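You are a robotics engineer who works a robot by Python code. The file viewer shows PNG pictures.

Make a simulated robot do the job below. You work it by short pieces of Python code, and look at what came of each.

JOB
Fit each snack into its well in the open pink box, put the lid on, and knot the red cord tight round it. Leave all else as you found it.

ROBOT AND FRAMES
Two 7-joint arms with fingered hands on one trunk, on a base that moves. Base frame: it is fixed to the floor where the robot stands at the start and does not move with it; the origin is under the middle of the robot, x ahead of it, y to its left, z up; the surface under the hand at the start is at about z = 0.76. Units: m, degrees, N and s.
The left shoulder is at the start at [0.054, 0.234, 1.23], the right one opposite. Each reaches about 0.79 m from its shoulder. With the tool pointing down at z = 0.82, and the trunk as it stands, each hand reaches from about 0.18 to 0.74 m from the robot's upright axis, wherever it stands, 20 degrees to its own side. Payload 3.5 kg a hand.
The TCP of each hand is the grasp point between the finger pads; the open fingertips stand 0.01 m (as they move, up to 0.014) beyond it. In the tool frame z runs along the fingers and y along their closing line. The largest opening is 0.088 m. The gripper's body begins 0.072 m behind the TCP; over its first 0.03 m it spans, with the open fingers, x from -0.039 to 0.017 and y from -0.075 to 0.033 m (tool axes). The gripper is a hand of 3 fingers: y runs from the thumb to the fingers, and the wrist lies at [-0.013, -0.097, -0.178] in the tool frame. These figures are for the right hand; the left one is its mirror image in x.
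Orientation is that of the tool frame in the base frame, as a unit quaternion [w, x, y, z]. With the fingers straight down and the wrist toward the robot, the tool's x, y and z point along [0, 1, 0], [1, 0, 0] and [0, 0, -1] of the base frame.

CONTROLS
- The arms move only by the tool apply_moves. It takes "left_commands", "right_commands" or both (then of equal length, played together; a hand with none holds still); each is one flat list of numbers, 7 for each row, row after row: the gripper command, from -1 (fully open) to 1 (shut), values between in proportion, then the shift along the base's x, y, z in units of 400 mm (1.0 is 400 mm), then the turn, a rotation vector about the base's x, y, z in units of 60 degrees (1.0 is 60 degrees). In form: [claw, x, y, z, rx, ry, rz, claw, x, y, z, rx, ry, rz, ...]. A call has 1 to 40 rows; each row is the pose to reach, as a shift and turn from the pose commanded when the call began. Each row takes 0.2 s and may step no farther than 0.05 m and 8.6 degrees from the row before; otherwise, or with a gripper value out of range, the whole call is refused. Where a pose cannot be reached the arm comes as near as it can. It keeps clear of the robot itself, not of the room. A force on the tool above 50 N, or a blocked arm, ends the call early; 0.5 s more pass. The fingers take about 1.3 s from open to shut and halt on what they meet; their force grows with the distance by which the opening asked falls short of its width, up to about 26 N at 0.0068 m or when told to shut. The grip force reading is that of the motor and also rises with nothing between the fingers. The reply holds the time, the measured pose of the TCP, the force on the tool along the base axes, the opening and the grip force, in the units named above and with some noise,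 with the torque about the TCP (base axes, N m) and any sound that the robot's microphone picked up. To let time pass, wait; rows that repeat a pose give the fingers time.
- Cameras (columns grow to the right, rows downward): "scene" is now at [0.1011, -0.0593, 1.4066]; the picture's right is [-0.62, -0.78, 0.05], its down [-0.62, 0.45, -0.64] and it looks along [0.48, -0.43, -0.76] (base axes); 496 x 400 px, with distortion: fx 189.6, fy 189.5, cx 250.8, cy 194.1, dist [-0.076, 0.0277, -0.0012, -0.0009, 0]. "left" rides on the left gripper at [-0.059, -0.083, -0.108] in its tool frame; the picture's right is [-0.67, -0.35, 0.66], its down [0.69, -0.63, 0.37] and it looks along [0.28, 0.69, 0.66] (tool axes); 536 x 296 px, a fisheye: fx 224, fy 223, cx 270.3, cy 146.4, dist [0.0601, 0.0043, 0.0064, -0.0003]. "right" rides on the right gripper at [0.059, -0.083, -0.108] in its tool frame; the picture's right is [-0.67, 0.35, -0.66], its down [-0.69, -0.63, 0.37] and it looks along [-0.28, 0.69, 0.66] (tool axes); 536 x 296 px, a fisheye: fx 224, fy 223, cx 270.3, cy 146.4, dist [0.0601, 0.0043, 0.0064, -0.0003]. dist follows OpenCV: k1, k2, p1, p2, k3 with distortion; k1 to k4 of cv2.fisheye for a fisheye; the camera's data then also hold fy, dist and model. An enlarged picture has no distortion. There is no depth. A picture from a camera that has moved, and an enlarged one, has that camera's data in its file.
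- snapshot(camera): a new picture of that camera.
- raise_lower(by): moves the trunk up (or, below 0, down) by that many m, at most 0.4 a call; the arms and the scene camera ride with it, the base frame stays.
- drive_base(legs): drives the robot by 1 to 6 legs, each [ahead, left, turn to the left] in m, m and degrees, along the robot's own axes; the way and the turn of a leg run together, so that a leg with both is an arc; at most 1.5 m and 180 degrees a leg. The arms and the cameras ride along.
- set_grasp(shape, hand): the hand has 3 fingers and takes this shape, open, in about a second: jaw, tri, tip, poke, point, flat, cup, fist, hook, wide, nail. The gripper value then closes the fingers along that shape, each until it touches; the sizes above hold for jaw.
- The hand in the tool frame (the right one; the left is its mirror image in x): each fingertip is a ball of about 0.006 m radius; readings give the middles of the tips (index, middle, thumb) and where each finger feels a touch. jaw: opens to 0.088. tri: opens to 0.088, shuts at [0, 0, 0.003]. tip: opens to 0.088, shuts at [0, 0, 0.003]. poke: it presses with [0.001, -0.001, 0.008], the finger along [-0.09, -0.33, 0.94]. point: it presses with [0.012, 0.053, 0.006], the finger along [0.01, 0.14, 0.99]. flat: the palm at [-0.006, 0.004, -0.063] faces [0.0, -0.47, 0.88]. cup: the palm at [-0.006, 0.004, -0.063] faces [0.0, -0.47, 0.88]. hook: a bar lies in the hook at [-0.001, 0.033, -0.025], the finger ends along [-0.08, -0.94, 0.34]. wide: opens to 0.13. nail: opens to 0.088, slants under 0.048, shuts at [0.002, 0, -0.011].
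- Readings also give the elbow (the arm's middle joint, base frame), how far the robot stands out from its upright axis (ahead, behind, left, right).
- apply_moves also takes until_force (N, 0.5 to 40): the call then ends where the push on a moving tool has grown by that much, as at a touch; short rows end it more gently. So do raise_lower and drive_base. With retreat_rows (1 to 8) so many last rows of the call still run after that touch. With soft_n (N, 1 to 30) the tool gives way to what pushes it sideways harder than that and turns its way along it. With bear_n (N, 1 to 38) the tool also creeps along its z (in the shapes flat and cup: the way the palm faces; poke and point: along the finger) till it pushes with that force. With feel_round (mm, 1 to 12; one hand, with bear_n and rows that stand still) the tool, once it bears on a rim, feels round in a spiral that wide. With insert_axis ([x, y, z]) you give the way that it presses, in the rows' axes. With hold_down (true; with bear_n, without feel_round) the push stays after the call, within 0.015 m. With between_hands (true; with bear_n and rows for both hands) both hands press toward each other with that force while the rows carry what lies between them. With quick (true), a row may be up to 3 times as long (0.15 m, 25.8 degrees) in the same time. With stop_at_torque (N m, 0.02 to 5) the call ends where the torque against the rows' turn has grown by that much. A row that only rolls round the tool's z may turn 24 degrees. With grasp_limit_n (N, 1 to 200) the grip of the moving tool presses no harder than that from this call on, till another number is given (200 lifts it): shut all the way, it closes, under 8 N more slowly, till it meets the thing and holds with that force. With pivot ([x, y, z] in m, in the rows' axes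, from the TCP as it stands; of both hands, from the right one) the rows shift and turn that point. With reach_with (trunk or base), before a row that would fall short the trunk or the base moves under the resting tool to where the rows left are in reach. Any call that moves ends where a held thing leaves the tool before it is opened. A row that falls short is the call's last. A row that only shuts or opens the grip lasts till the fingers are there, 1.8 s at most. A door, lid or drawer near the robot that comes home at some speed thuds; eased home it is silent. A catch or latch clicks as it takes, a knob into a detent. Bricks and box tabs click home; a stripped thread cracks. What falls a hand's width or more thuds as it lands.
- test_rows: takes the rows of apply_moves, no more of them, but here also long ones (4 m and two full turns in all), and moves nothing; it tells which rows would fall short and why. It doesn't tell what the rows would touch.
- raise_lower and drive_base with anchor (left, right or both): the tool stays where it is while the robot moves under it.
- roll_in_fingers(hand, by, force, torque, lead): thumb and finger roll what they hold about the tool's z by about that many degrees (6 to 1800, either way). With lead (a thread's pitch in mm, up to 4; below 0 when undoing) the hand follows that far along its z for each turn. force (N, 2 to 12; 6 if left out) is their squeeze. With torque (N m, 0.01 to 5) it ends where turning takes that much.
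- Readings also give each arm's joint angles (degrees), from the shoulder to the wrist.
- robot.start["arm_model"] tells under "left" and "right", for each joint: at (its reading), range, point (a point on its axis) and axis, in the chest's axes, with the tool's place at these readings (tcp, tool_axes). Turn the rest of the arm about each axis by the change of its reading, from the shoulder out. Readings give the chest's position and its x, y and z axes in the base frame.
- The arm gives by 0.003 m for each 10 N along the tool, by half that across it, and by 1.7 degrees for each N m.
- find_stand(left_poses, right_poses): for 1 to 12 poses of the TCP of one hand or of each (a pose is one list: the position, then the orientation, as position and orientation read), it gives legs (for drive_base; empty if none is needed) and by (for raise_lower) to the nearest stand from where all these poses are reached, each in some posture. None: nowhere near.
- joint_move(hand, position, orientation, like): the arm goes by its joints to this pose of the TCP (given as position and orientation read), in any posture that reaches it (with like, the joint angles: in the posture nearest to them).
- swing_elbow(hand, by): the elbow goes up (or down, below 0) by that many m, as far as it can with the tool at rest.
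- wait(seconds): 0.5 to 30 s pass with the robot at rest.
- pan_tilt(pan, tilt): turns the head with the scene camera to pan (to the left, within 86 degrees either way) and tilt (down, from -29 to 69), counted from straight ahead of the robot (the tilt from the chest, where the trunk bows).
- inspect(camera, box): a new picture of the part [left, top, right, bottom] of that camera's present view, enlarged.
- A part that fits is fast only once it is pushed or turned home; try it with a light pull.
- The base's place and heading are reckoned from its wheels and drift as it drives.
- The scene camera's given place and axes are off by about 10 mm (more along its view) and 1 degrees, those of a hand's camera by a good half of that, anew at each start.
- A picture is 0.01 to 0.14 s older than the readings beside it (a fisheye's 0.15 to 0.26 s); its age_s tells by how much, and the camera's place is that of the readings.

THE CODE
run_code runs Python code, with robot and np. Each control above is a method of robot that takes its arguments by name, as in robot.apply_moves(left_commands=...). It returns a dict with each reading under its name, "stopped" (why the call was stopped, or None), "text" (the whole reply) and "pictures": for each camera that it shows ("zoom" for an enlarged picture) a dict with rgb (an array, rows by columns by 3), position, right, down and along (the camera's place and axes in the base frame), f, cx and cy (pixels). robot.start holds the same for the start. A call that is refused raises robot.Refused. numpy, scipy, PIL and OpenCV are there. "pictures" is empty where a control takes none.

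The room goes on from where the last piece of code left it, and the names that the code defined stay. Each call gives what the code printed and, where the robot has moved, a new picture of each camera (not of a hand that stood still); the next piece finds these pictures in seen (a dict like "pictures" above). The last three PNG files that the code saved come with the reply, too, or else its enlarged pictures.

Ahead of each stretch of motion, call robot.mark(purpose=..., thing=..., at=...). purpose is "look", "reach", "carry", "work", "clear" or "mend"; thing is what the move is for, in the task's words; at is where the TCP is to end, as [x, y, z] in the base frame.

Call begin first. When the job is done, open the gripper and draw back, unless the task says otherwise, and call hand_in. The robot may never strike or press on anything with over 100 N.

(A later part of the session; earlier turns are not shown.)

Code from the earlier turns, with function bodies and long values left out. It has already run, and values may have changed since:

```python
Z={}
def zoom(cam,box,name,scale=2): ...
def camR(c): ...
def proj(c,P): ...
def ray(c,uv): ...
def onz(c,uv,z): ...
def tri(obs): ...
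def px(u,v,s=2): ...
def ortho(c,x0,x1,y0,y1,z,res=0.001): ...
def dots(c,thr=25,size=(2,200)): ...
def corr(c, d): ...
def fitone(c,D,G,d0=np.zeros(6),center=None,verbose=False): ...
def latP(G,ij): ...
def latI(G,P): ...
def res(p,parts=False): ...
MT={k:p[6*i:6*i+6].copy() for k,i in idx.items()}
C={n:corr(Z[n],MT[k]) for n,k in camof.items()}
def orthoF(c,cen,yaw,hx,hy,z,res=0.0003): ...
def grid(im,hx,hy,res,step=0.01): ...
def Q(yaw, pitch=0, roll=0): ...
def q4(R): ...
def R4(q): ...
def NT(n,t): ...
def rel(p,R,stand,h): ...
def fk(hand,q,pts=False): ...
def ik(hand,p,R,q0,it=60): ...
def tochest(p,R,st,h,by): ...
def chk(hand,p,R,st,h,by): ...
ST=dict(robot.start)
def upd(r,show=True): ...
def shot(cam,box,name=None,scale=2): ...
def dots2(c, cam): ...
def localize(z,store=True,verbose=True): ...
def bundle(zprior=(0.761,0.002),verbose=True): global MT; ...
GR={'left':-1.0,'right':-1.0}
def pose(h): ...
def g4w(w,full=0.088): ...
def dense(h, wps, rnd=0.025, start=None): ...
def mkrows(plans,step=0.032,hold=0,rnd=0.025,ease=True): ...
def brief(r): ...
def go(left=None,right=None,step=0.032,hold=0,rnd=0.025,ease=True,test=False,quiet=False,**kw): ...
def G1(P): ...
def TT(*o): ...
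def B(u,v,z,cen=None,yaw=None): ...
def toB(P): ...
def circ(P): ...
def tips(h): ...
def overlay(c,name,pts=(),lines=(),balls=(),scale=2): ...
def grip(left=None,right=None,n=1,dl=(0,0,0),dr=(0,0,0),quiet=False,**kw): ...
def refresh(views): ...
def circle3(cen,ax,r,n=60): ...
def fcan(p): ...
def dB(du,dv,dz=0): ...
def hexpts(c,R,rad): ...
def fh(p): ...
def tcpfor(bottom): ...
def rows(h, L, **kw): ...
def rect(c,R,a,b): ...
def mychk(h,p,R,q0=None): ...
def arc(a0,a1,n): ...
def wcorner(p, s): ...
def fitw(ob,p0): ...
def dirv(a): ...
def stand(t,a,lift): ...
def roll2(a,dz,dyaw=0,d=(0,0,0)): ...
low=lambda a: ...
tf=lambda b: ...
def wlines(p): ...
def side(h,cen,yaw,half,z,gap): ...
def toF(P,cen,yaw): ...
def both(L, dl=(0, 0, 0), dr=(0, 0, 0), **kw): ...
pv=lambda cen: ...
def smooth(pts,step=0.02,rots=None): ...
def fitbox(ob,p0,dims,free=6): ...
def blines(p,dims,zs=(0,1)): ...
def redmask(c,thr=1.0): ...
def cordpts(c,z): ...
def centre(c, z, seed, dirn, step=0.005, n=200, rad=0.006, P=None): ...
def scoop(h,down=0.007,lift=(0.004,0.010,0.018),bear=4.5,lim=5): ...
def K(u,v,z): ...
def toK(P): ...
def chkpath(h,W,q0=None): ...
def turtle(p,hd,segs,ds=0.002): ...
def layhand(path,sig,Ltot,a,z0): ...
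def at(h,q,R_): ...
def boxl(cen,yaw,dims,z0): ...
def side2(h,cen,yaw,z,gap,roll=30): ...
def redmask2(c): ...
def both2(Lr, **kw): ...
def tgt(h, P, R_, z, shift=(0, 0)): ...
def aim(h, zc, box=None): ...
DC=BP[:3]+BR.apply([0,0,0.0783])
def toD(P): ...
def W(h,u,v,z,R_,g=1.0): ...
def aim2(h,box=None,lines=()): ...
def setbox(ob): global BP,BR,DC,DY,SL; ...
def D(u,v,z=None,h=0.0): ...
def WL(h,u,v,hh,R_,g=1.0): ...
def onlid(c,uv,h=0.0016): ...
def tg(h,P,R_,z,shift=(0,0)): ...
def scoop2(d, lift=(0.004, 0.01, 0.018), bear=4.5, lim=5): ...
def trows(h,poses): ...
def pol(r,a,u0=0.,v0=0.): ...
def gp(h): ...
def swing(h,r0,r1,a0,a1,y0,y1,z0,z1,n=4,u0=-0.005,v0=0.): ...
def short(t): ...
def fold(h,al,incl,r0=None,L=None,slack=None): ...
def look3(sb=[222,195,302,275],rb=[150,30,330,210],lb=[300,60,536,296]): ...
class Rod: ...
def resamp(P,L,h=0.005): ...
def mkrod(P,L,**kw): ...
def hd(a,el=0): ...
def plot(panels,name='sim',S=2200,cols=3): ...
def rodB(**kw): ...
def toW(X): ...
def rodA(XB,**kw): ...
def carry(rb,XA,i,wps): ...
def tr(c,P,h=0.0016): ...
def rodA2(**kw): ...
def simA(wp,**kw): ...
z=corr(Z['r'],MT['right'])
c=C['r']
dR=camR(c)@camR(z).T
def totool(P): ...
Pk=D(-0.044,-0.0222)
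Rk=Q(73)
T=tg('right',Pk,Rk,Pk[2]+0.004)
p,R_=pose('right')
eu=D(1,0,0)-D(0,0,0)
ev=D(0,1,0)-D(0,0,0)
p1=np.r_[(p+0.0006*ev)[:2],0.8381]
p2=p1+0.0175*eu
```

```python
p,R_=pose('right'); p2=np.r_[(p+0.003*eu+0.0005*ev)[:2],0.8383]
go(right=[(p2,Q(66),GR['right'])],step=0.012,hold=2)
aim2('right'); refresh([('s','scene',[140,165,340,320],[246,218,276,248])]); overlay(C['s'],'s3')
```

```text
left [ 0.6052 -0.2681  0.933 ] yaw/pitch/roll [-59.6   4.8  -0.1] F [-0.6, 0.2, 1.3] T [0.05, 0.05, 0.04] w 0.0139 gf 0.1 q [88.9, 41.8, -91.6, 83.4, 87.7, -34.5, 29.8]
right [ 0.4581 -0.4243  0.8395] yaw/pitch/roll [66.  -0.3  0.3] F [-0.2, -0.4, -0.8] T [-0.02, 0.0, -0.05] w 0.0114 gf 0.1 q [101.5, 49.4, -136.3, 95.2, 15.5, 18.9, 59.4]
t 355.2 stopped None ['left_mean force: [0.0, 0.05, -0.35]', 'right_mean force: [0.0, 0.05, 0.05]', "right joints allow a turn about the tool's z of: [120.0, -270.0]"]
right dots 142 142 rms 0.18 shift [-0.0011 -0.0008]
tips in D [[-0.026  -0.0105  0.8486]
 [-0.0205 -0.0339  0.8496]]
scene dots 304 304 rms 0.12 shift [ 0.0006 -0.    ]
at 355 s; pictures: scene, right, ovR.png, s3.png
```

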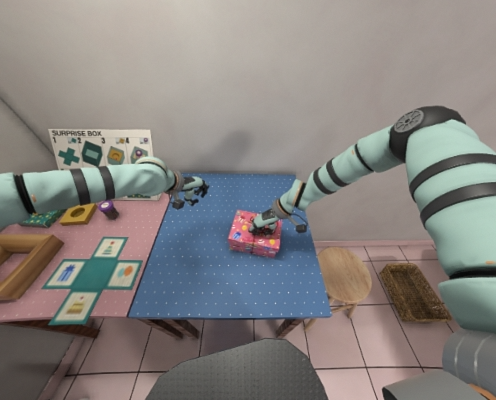

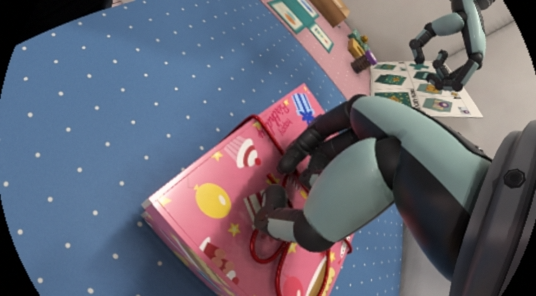

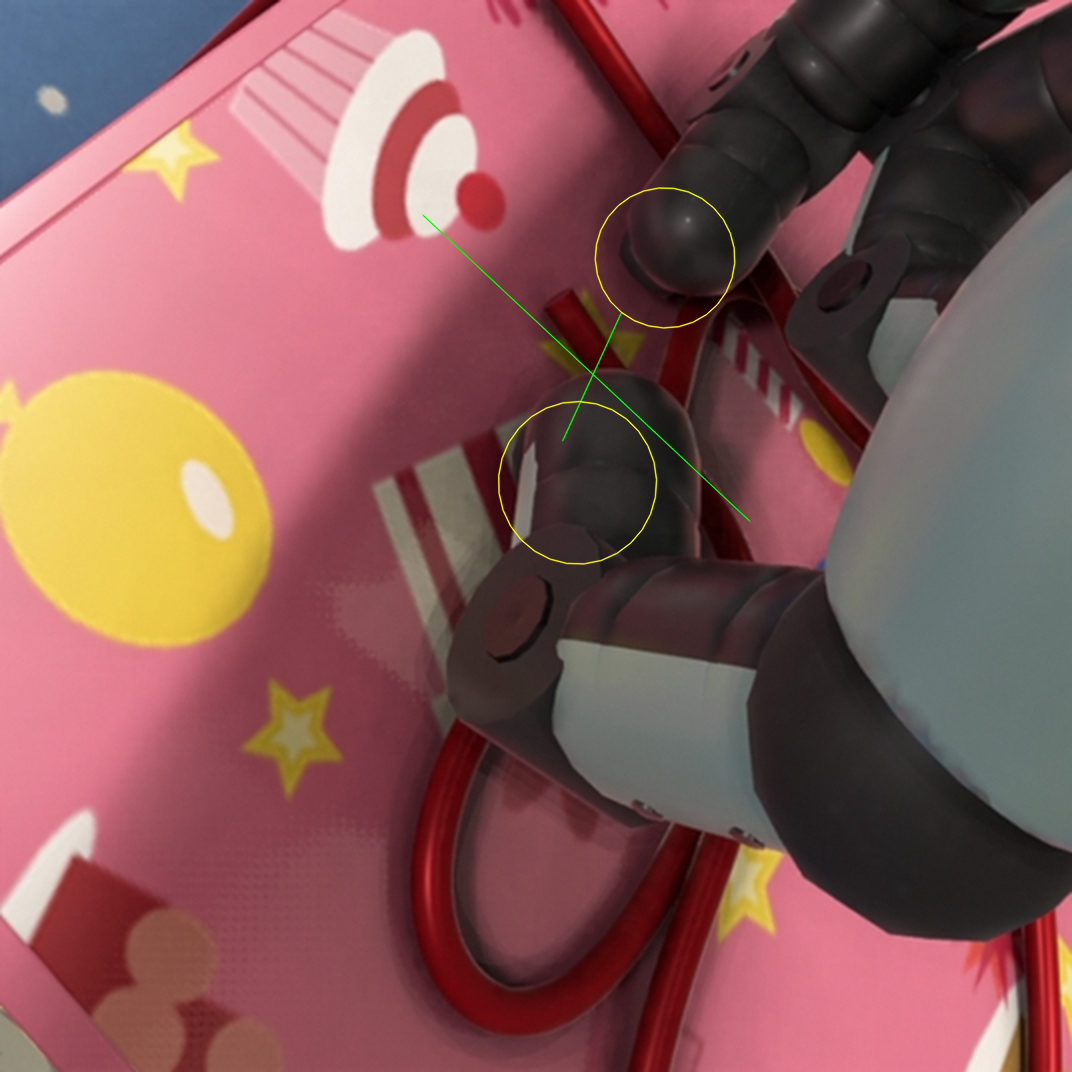

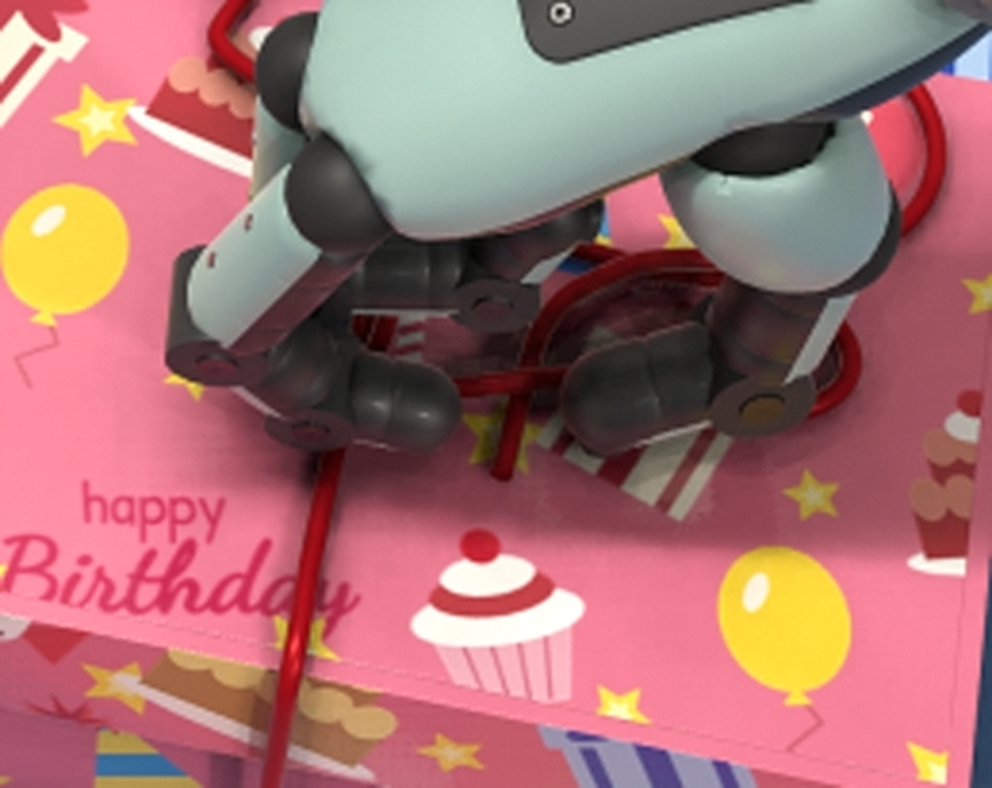

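```python
robot.mark(purpose='work',thing='red cord',at=[float(x) for x in pose('right')[0]+[0,0,0.003]])
scoop2({'right':(0,0,0.0035)},lift=(0.003,0.007))
aim2('right'); refresh([('s','scene',[140,165,340,320],[246,218,276,248])]); overlay(C['s'],'s3')
```

```text
left [ 0.605 -0.268  0.933] yaw/pitch/roll [-59.6   4.8  -0.1] F [0.1, -0.5, 0.3] T [-0.03, 0.01, 0.01] w 0.0139 gf 0.1 q [88.9, 41.7, -91.6, 83.3, 87.8, -34.4, 29.7]
right [ 0.4583 -0.4228  0.8358] yaw/pitch/roll [66.  -0.   0.2] F [-0.4, 1.0, 4.7] T [0.06, 0.03, 0.0] w 0.0124 gf 0.0 q [100.9, 49.3, -135.9, 94.7, 15.4, 19.0, 59.1]
t 356.6 stopped None ['left_mean force: [0.09, -0.18, -0.1]', 'right_mean force: [-0.32, 0.64, 5.13]', 'right_touch: [[0.0048, 0.0135, -0.0049], -, -]', "right joints allow a turn about the tool's z of: [120.0, -270.0]"]
{'right': [[0.0024, 0.0124, -0.0108], [-0.008, -0.0033, -0.0401], [0.0021, -0.0126, -0.011]]}
left [ 0.6048 -0.2677  0.9334] yaw/pitch/roll [-59.6   4.8  -0.1] F [-0.6, -0.1, 0.1] T [-0.04, 0.02, 0.02] w 0.0139 gf 0.0 q [88.9, 41.8, -91.6, 83.4, 87.7, -34.5, 29.7]
right [ 0.458  -0.4232  0.8366] yaw/pitch/roll [66.  -0.2  0.2] F [-0.8, 0.3, 5.4] T [0.03, 0.0, 0.0] w 0.0001 gf 2.8 q [101.0, 49.3, -136.0, 94.7, 15.4, 19.0, 59.2]
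t 357.7 stopped None ['left_mean force: [-0.06, -0.01, -0.12]', 'right_mean force: [0.2, 0.89, 4.26]', 'right_touch: [[0.0048, 0.0059, -0.0039], -, [-0.0012, -0.0019, -0.0039]]', "right joints allow a turn about the tool's z of: [120.0, -270.0]"]
{'right': [[0.0026, 0.0033, -0.0101], [-0.008, -0.0033, -0.0401], [0.0016, -0.0068, -0.0103]]}
left [ 0.6051 -0.2681  0.9332] yaw/pitch/roll [-59.6   4.8  -0.1] F [-0.1, -0.6, 0.0] T [0.01, 0.03, -0.03] w 0.0139 gf 0.1 q [88.9, 41.8, -91.6, 83.5, 87.7, -34.5, 29.8]
right [ 0.4587 -0.4233  0.8417] yaw/pitch/roll [66.  -0.2  0.1] F [0.0, 0.1, 0.7] T [0.02, 0.04, 0.0] w 0.0001 gf 5.7 q [102.1, 49.5, -136.6, 95.4, 15.4, 19.1, 59.7]
t 358.8 stopped None ["right joints allow a turn about the tool's z of: [120.0, -270.0]"]
{'right': [[0.0036, 0.0036, -0.0104], [-0.0072, -0.0027, -0.0466], [0.0021, -0.0064, -0.0112]]}
right dots 142 142 rms 0.18 shift [-0.0017 -0.0008]
tips in D [[-0.0254 -0.0177  0.8513]
 [-0.0219 -0.0271  0.8522]]
scene dots 303 303 rms 0.12 shift [ 0.0006 -0.0001]
at 359 s; pictures: scene, right, ovR.png, s3.png
```

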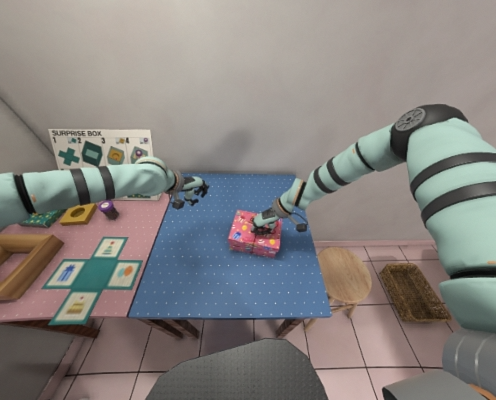

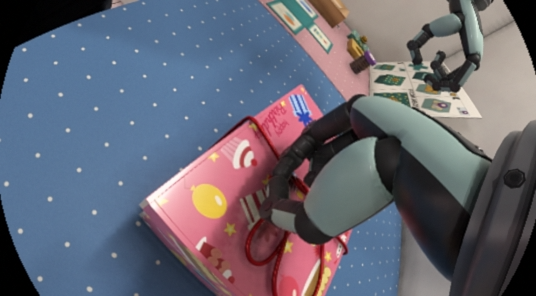

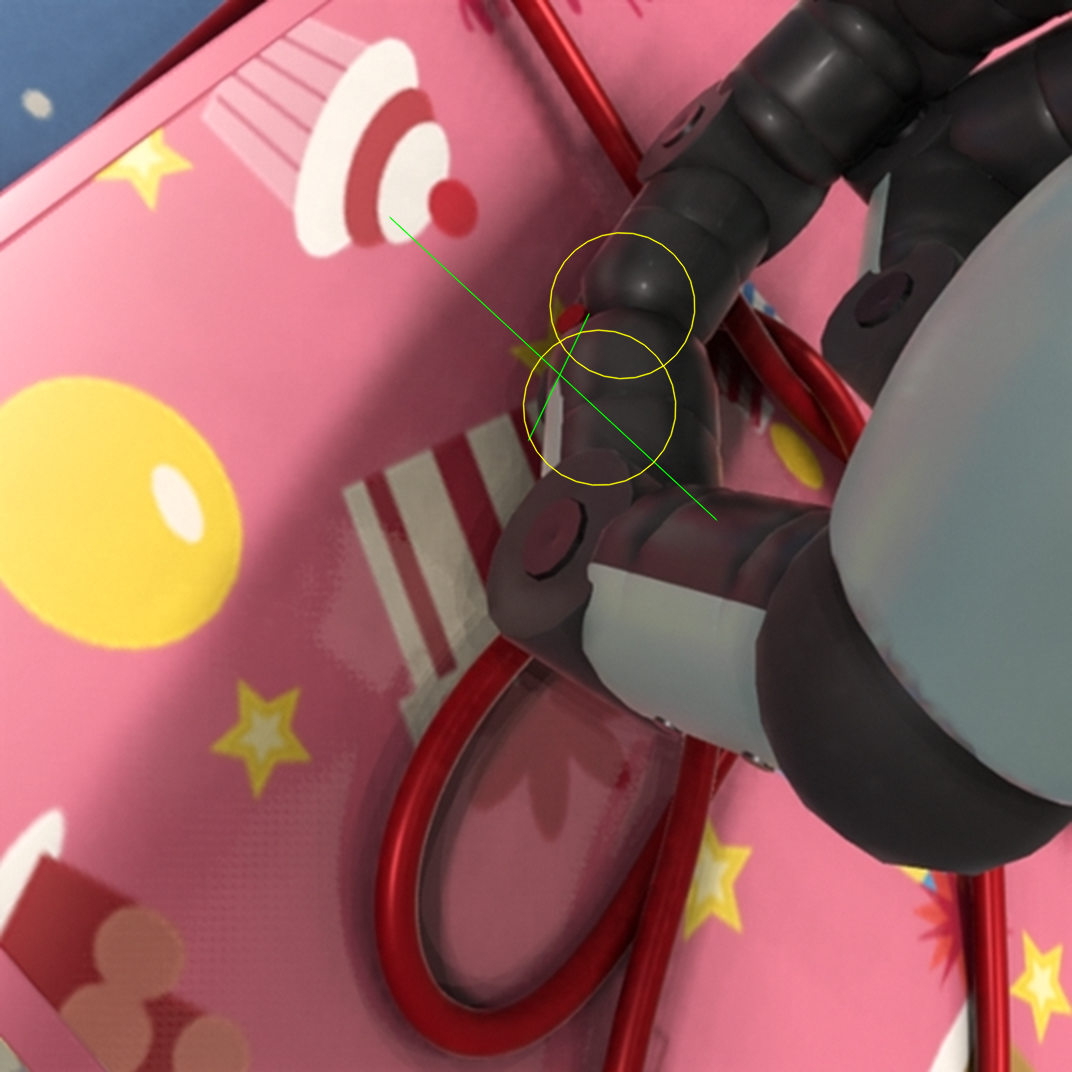

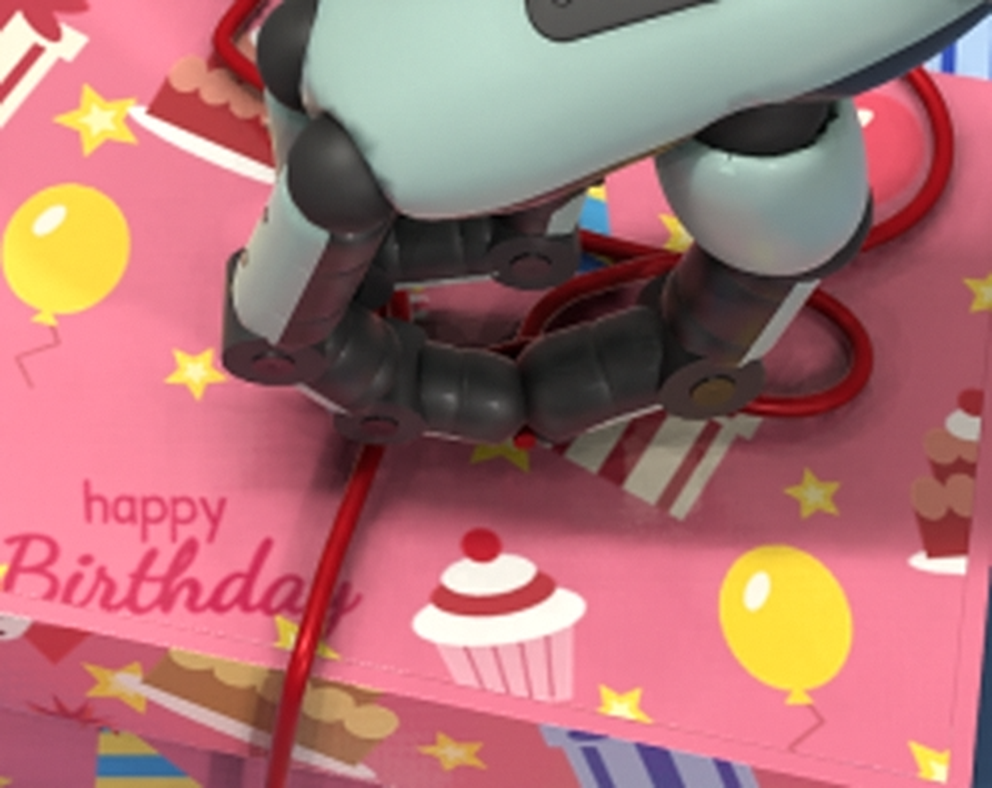

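```python
Wr=[WL('right',-0.045,-0.031,0.008,Q(72)),WL('right',-0.078,-0.055,0.010,Q(88))]
robot.mark(purpose='work',thing='red cord',at=[float(x) for x in Wr[-1][0]])
go(right=Wr,step=0.012,rnd=0.01,hold=1)
look3(sb=[233,208,293,258],rb=[195,116,375,296],lb=[390,20,510,140])
```

```text
left [ 0.6052 -0.2682  0.933 ] yaw/pitch/roll [-59.6   4.8  -0.1] F [0.2, 0.1, 0.8] T [0.01, 0.01, 0.0] w 0.0139 gf 0.1 q [88.9, 41.8, -91.6, 83.4, 87.7, -34.5, 29.8]
right [ 0.3941 -0.4179  0.8457] yaw/pitch/roll [87.9 -0.   0. ] F [-0.1, -0.1, -0.1] T [-0.01, 0.0, -0.03] w 0.0001 gf 4.9 q [104.7, 51.4, -140.0, 102.6, 2.8, 28.0, 48.0]
t 361.4 stopped None ["right joints allow a turn about the tool's z of: [130.0, -240.0]"]
scene dots 311 311 rms 0.12 shift [ 0.0006 -0.0001]
right dots 118 118 rms 0.16 shift [-0.0002 -0.0008]
left dots 176 176 rms 0.17 shift [0.0014 0.0003]
at 361 s; pictures: scene, right, s3.png, r2.png, l2.png
```

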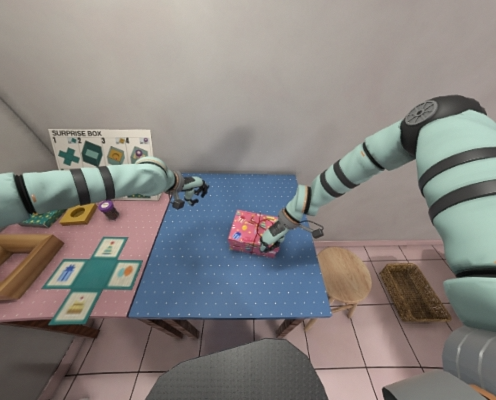

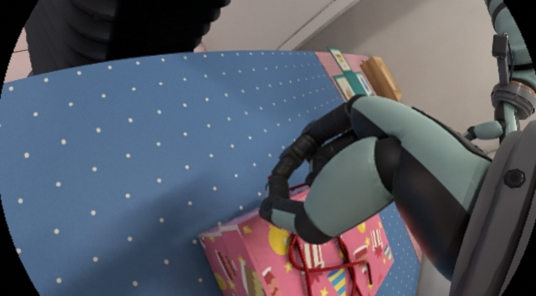

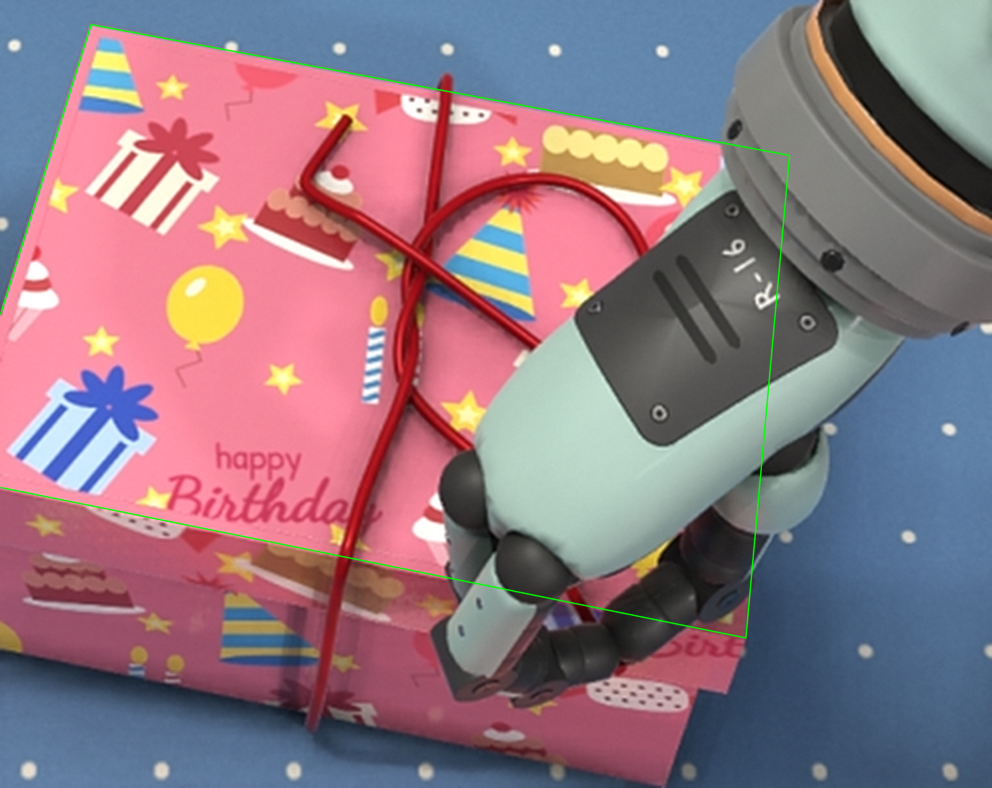

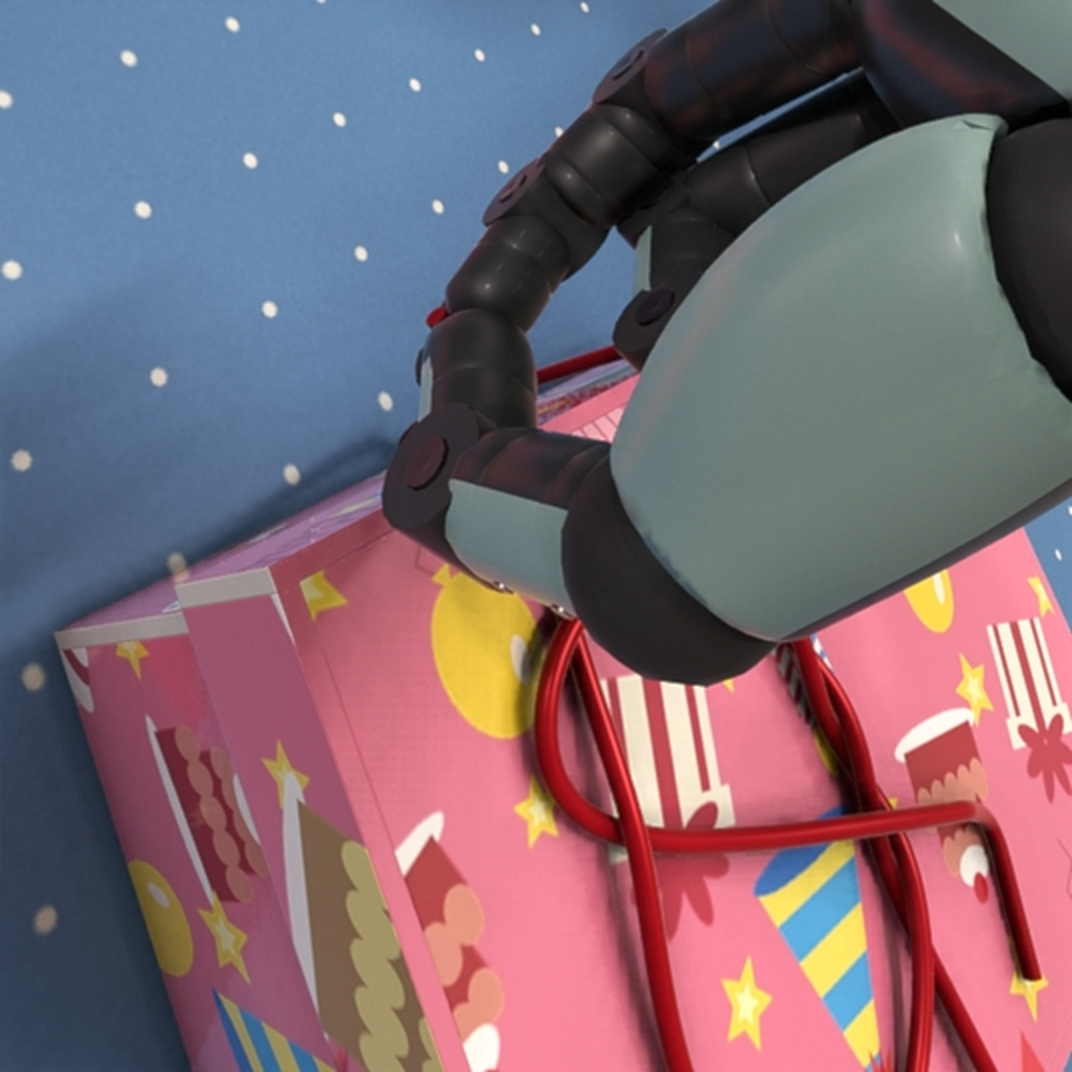

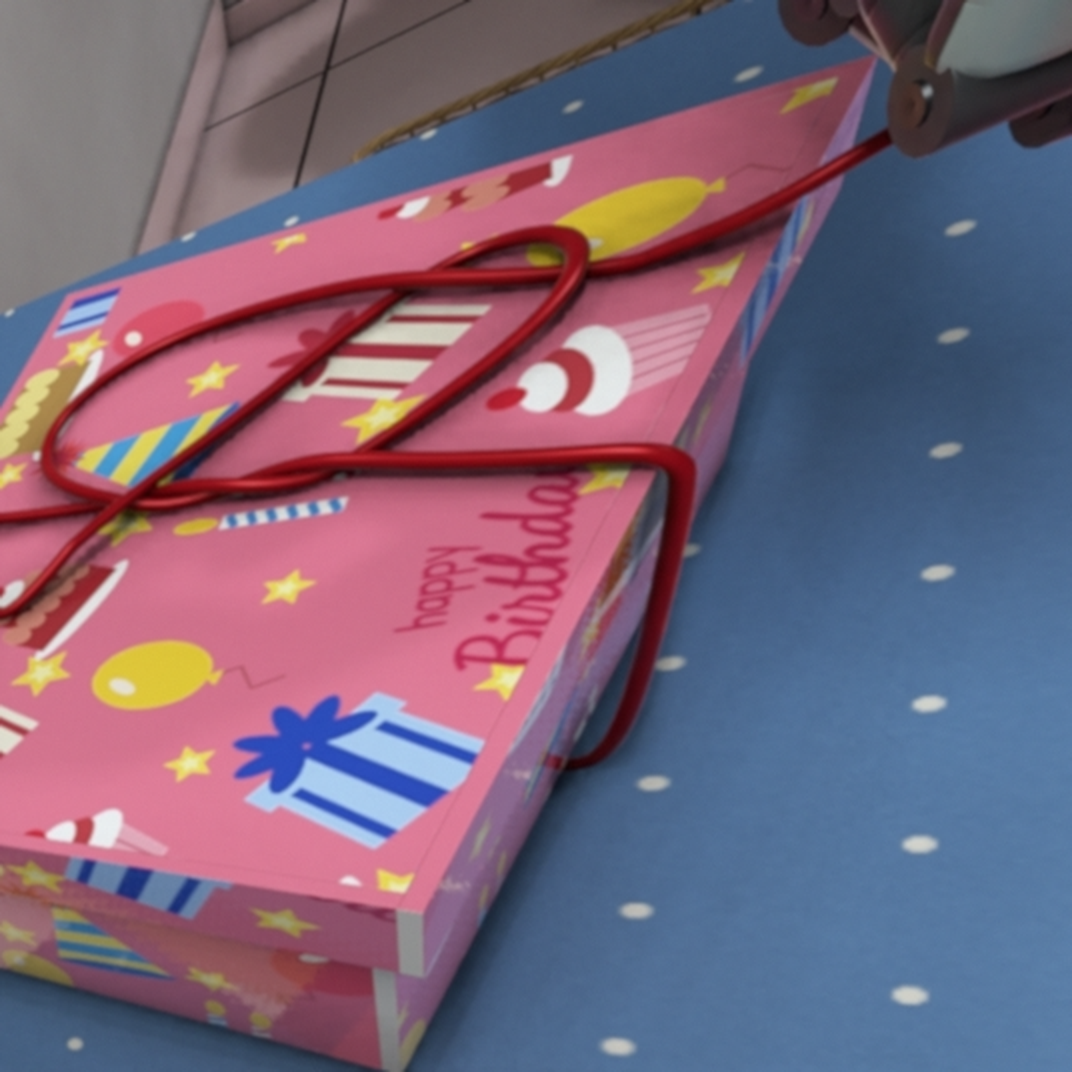

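```python
for nm,o in (('twist',(('s',418,256),('r',872,820),('l',140,490))),('kink',(('s',305,185),('r',988,815),('l',5,612))),('tip',(('s',347,120),('r',1030,978))),('mid',(('s',350,213),('l',68,550)))):
    t=TT(*o); q=toD(t[0])[0]; print(nm,t[1],np.round([q[0],q[1],q[2]-DC[2]-q[1]*SL],4))
for y in (-50,-60,-70):
    Pk=D(0.0205,0.0175); Rk=Q(y); T=tg('left',Pk,Rk,Pk[2]+0.005)
    print(y,short(trows('left',[(T+[0,0,0.03],Rk),(T,Rk),(T-[0,0,0.012],Rk)])))
```

```text
twist [0.0009, 0.0013, 0.0007] [ 0.011  -0.0042  0.004 ]
kink [0.0007, 0.0004, 0.0006] [0.0268 0.0254 0.0026]
tip [0.0005, 0.0005] [0.048  0.0187 0.0021]
mid [0.0001, 0.0001] [0.0178 0.0131 0.0072]
-50 every row is in reach
-60 every row is in reach
-70 every row is in reach
at 361 s; pictures: scene
```

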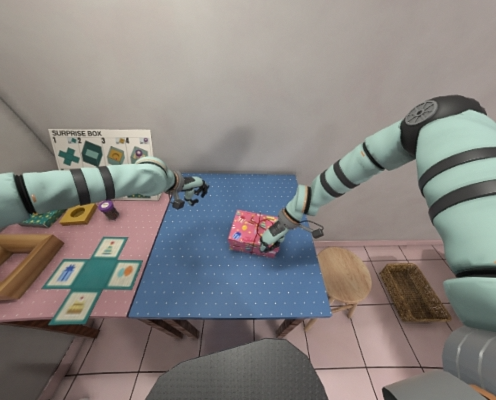

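```python
Pk=D(0.0205,0.0168); Rk=Q(-53); T=tg('left',Pk,Rk,Pk[2]+0.006)
robot.mark(purpose='reach',thing='red cord',at=[float(x) for x in T])
g=g4w(0.013)
go(left=[(T+[0,0,0.035]+0.03*ev,Rk,g),(T+[0,0,0.012],Rk,g),(T,Rk,g)],step=0.028,rnd=0.015,hold=1)
aim2('left'); refresh([('r','right',[30,0,330,296],[320,216,400,296])]); overlay(C['r'],'r2')
```

```text
left [ 0.5163 -0.4189  0.8509] yaw/pitch/roll [-53.2   0.   -0.3] F [-0.1, -0.1, 0.1] T [-0.01, -0.03, 0.02] w 0.0145 gf 0.0 q [87.5, 10.1, -94.2, 64.9, 70.8, -44.6, 62.1]
right [ 0.394  -0.4183  0.8455] yaw/pitch/roll [87.9 -0.   0. ] F [0.2, -0.1, 0.6] T [-0.01, -0.01, 0.02] w 0.0001 gf 4.7 q [104.6, 51.3, -139.9, 102.5, 2.8, 28.0, 48.1]
t 363.7 stopped None ["left joints allow a turn about the tool's z of: [10.0, -30.0]"]
left dots 88 84 rms 0.14 shift [0.0036 0.0014]
tips in D [[0.0326 0.0133 0.8661]
 [0.0067 0.0213 0.866 ]]
right dots 114 114 rms 0.17 shift [-0.0008 -0.0018]
at 364 s; pictures: scene, left, ovL.png, r2.png
```

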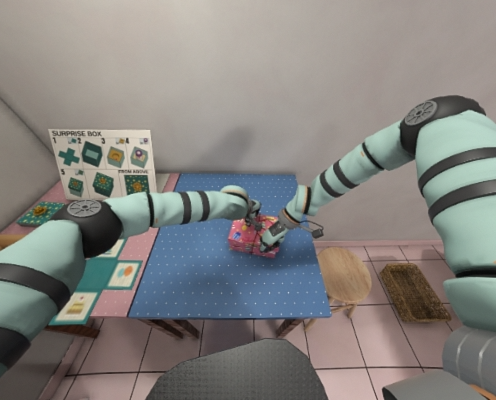

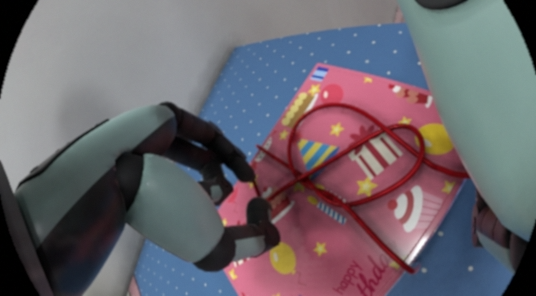

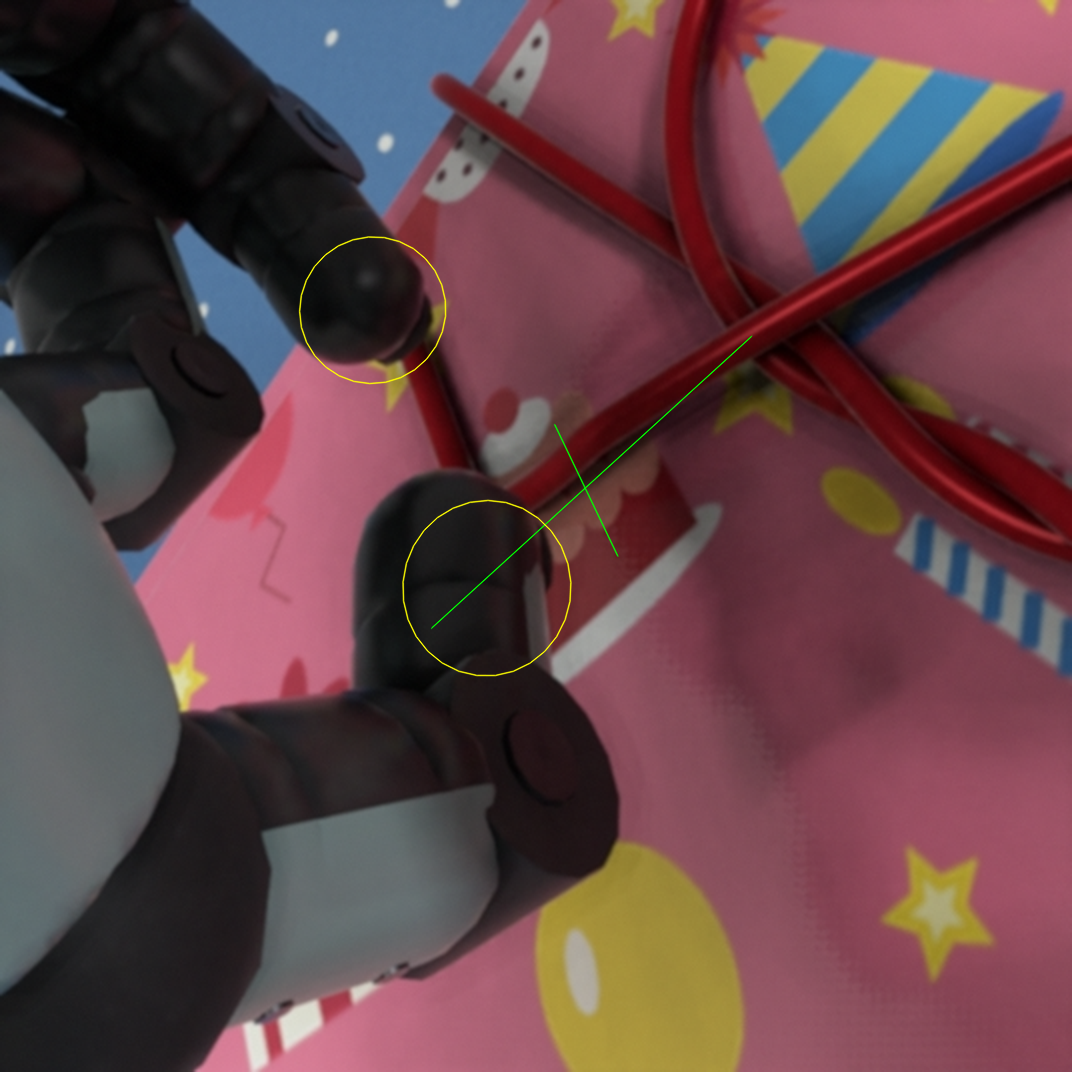

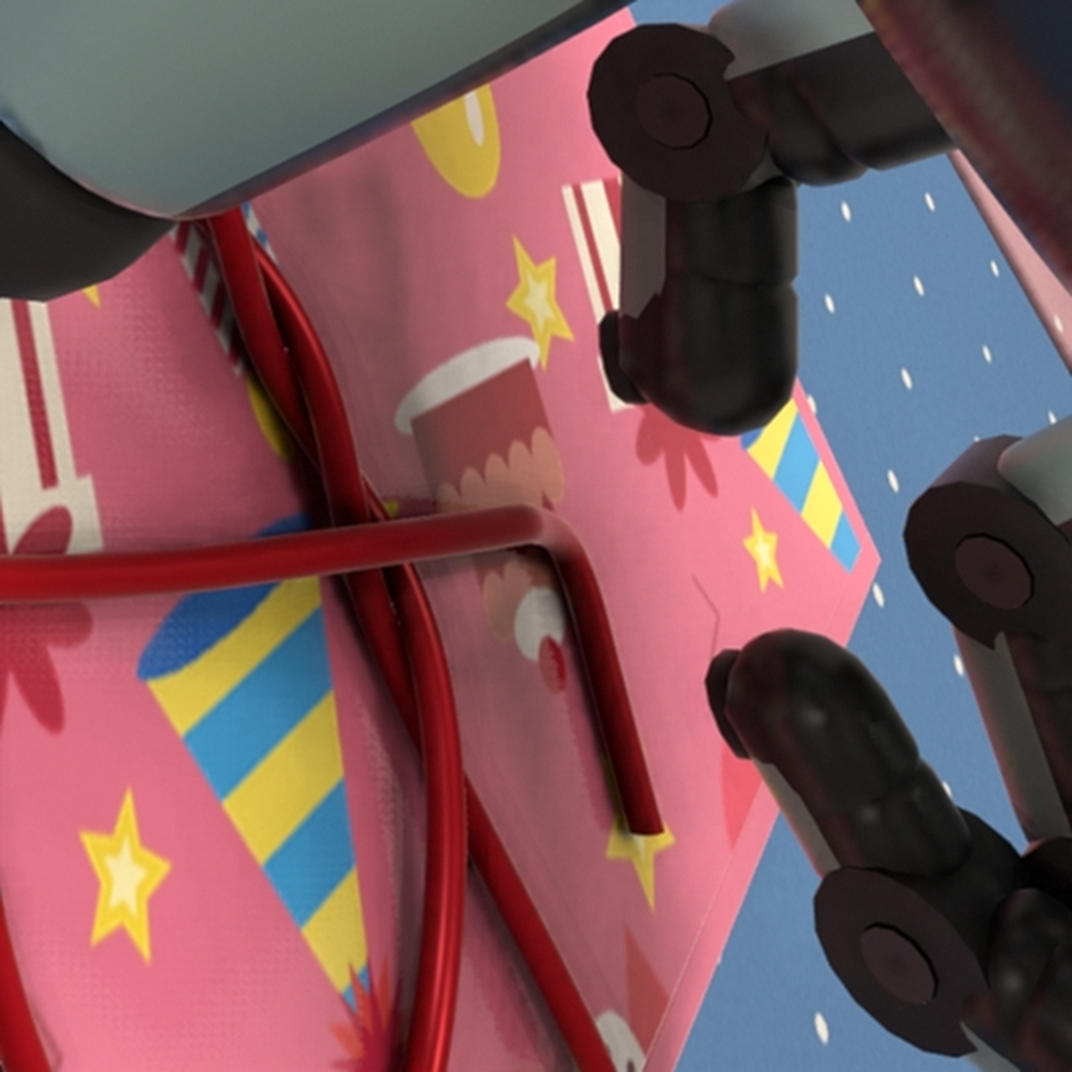

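```python
def hD(P): q=toD(P)[0]; return np.round([q[0],q[1],q[2]-DC[2]-q[1]*SL],4)
for nm,o in (('index',(('L',362,297),('r',795,700))),('thumb',(('L',440,548),('r',725,365))),('inail',(('L',415,335),('r',718,705))),('cross',(('L',785,315),('r',355,552)))):
    t=TT(*o); print(nm,t[1],hD(t[0]))
for a in ((700,362),(640,400),(590,437),(540,480)):
    best=min(((max(TT(('L',*a),('r',x,y))[1]),x,y) for x,y in zip(np.linspace(355,560,60),np.interp(np.linspace(355,560,60),[355,450,520,560],[552,535,524,540]))))
    print(a,np.round(best,4),hD(TT(('L',*a),('r',best[1],best[2]))[0]))
```

```text
index [0.0001, 0.0001] [0.0317 0.0124 0.0238]
thumb [0.0005, 0.0005] [0.0089 0.0202 0.0257]
inail [0.0007, 0.0007] [0.0332 0.0141 0.016 ]
cross [0.0002, 0.0002] [ 0.0111 -0.005   0.0033]
(700, 362) [  0.     434.9153 537.6994] [0.0135 0.0018 0.0061]
(640, 400) [  0.     480.0847 530.2724] [0.016  0.0073 0.0068]
(590, 437) [  0.     507.8814 525.9044] [0.0187 0.0126 0.006 ]
(540, 480) [  0.0001 525.2542 526.1017] [0.0225 0.019  0.0035]
at 364 s; pictures: none, as the robot has not moved
```

```python
robot.mark(purpose='work',thing='red cord',at=[float(x) for x in pose('left')[0]+[0,0,0.003]])
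scoop2({'left':(0,0,0.0135)},lift=(0.004,0.010,0.018),bear=3.5)
refresh([('l','left',[150,0,480,296],[215,70,465,296]),('r','right',[30,0,330,296],[280,186,390,296])]); overlay(C['l'],'l2'); overlay(C['r'],'r2')
```

```text
left [ 0.5161 -0.4183  0.8357] yaw/pitch/roll [-53.2   0.   -0.3] F [0.2, 0.3, 0.7] T [0.0, 0.02, -0.01] w 0.0097 gf 0.1 q [85.7, 9.0, -94.5, 62.8, 69.1, -43.2, 61.4]
right [ 0.3939 -0.4184  0.8456] yaw/pitch/roll [87.8  0.1  0.1] F [-0.5, -0.3, 0.6] T [0.01, -0.03, 0.03] w 0.0001 gf 4.8 q [104.6, 51.3, -139.9, 102.5, 2.8, 28.0, 48.1]
t 365.2 stopped None ['left_mean force: [0.57, 0.23, 3.04]', 'left_touch: [[-0.0047, 0.0124, -0.0061], -, [-0.0023, -0.0099, -0.0072]]', 'right_mean force: [-0.03, 0.41, -0.26]', "left joints allow a turn about the tool's z of: [10.0, -40.0]"]
{'left': [[-0.0034, 0.0093, -0.0121], [0.0075, -0.0032, -0.0436], [-0.0023, -0.0092, -0.0132]]}
left [ 0.5154 -0.4183  0.8372] yaw/pitch/roll [-53.3   0.3  -0.3] F [0.9, -0.1, 4.7] T [0.01, 0.05, -0.01] w 0.0 gf 3.9 q [85.8, 9.0, -94.4, 62.9, 69.2, -43.3, 61.5]
right [ 0.3938 -0.4183  0.8457] yaw/pitch/roll [87.8  0.1  0.1] F [-0.2, -0.3, 0.7] T [0.02, 0.0, 0.0] w 0.0001 gf 5.0 q [104.6, 51.3, -139.9, 102.4, 2.8, 28.0, 48.1]
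t 366.9 stopped None ['left_mean force: [1.09, 0.01, 3.83]', 'left_touch: [[-0.0059, 0.0029, -0.0036], -, [-0.0017, -0.004, -0.0043]]', 'right_mean force: [0.2, 0.11, -0.16]', "left joints allow a turn about the tool's z of: [10.0, -40.0]"]
{'left': [[-0.0037, 0.0037, -0.0098], [0.0075, -0.0032, -0.0396], [-0.0016, -0.0077, -0.0109]]}
left [ 0.5155 -0.4173  0.8526] yaw/pitch/roll [-53.3   0.1  -0.3] F [0.4, 0.3, 0.7] T [0.04, -0.03, 0.01] w 0.0 gf 5.0 q [87.3, 10.5, -93.6, 65.5, 70.4, -45.2, 62.3]
right [ 0.394  -0.4184  0.8456] yaw/pitch/roll [87.8  0.1  0.1] F [0.2, -0.4, -0.1] T [0.02, -0.02, 0.02] w 0.0001 gf 4.9 q [104.6, 51.3, -139.9, 102.5, 2.8, 28.0, 48.1]
t 368.4 stopped None ["left joints allow a turn about the tool's z of: [10.0, -30.0]"]
{'left': [[-0.0031, 0.0035, -0.0098], [0.0071, -0.0021, -0.0478], [-0.002, -0.0071, -0.0107]]}
left dots 95 93 rms 0.13 shift [0.0026 0.0007]
right dots 118 118 rms 0.16 shift [-0.0007 -0.0016]
at 368 s; pictures: scene, left, l2.png, r2.png
```

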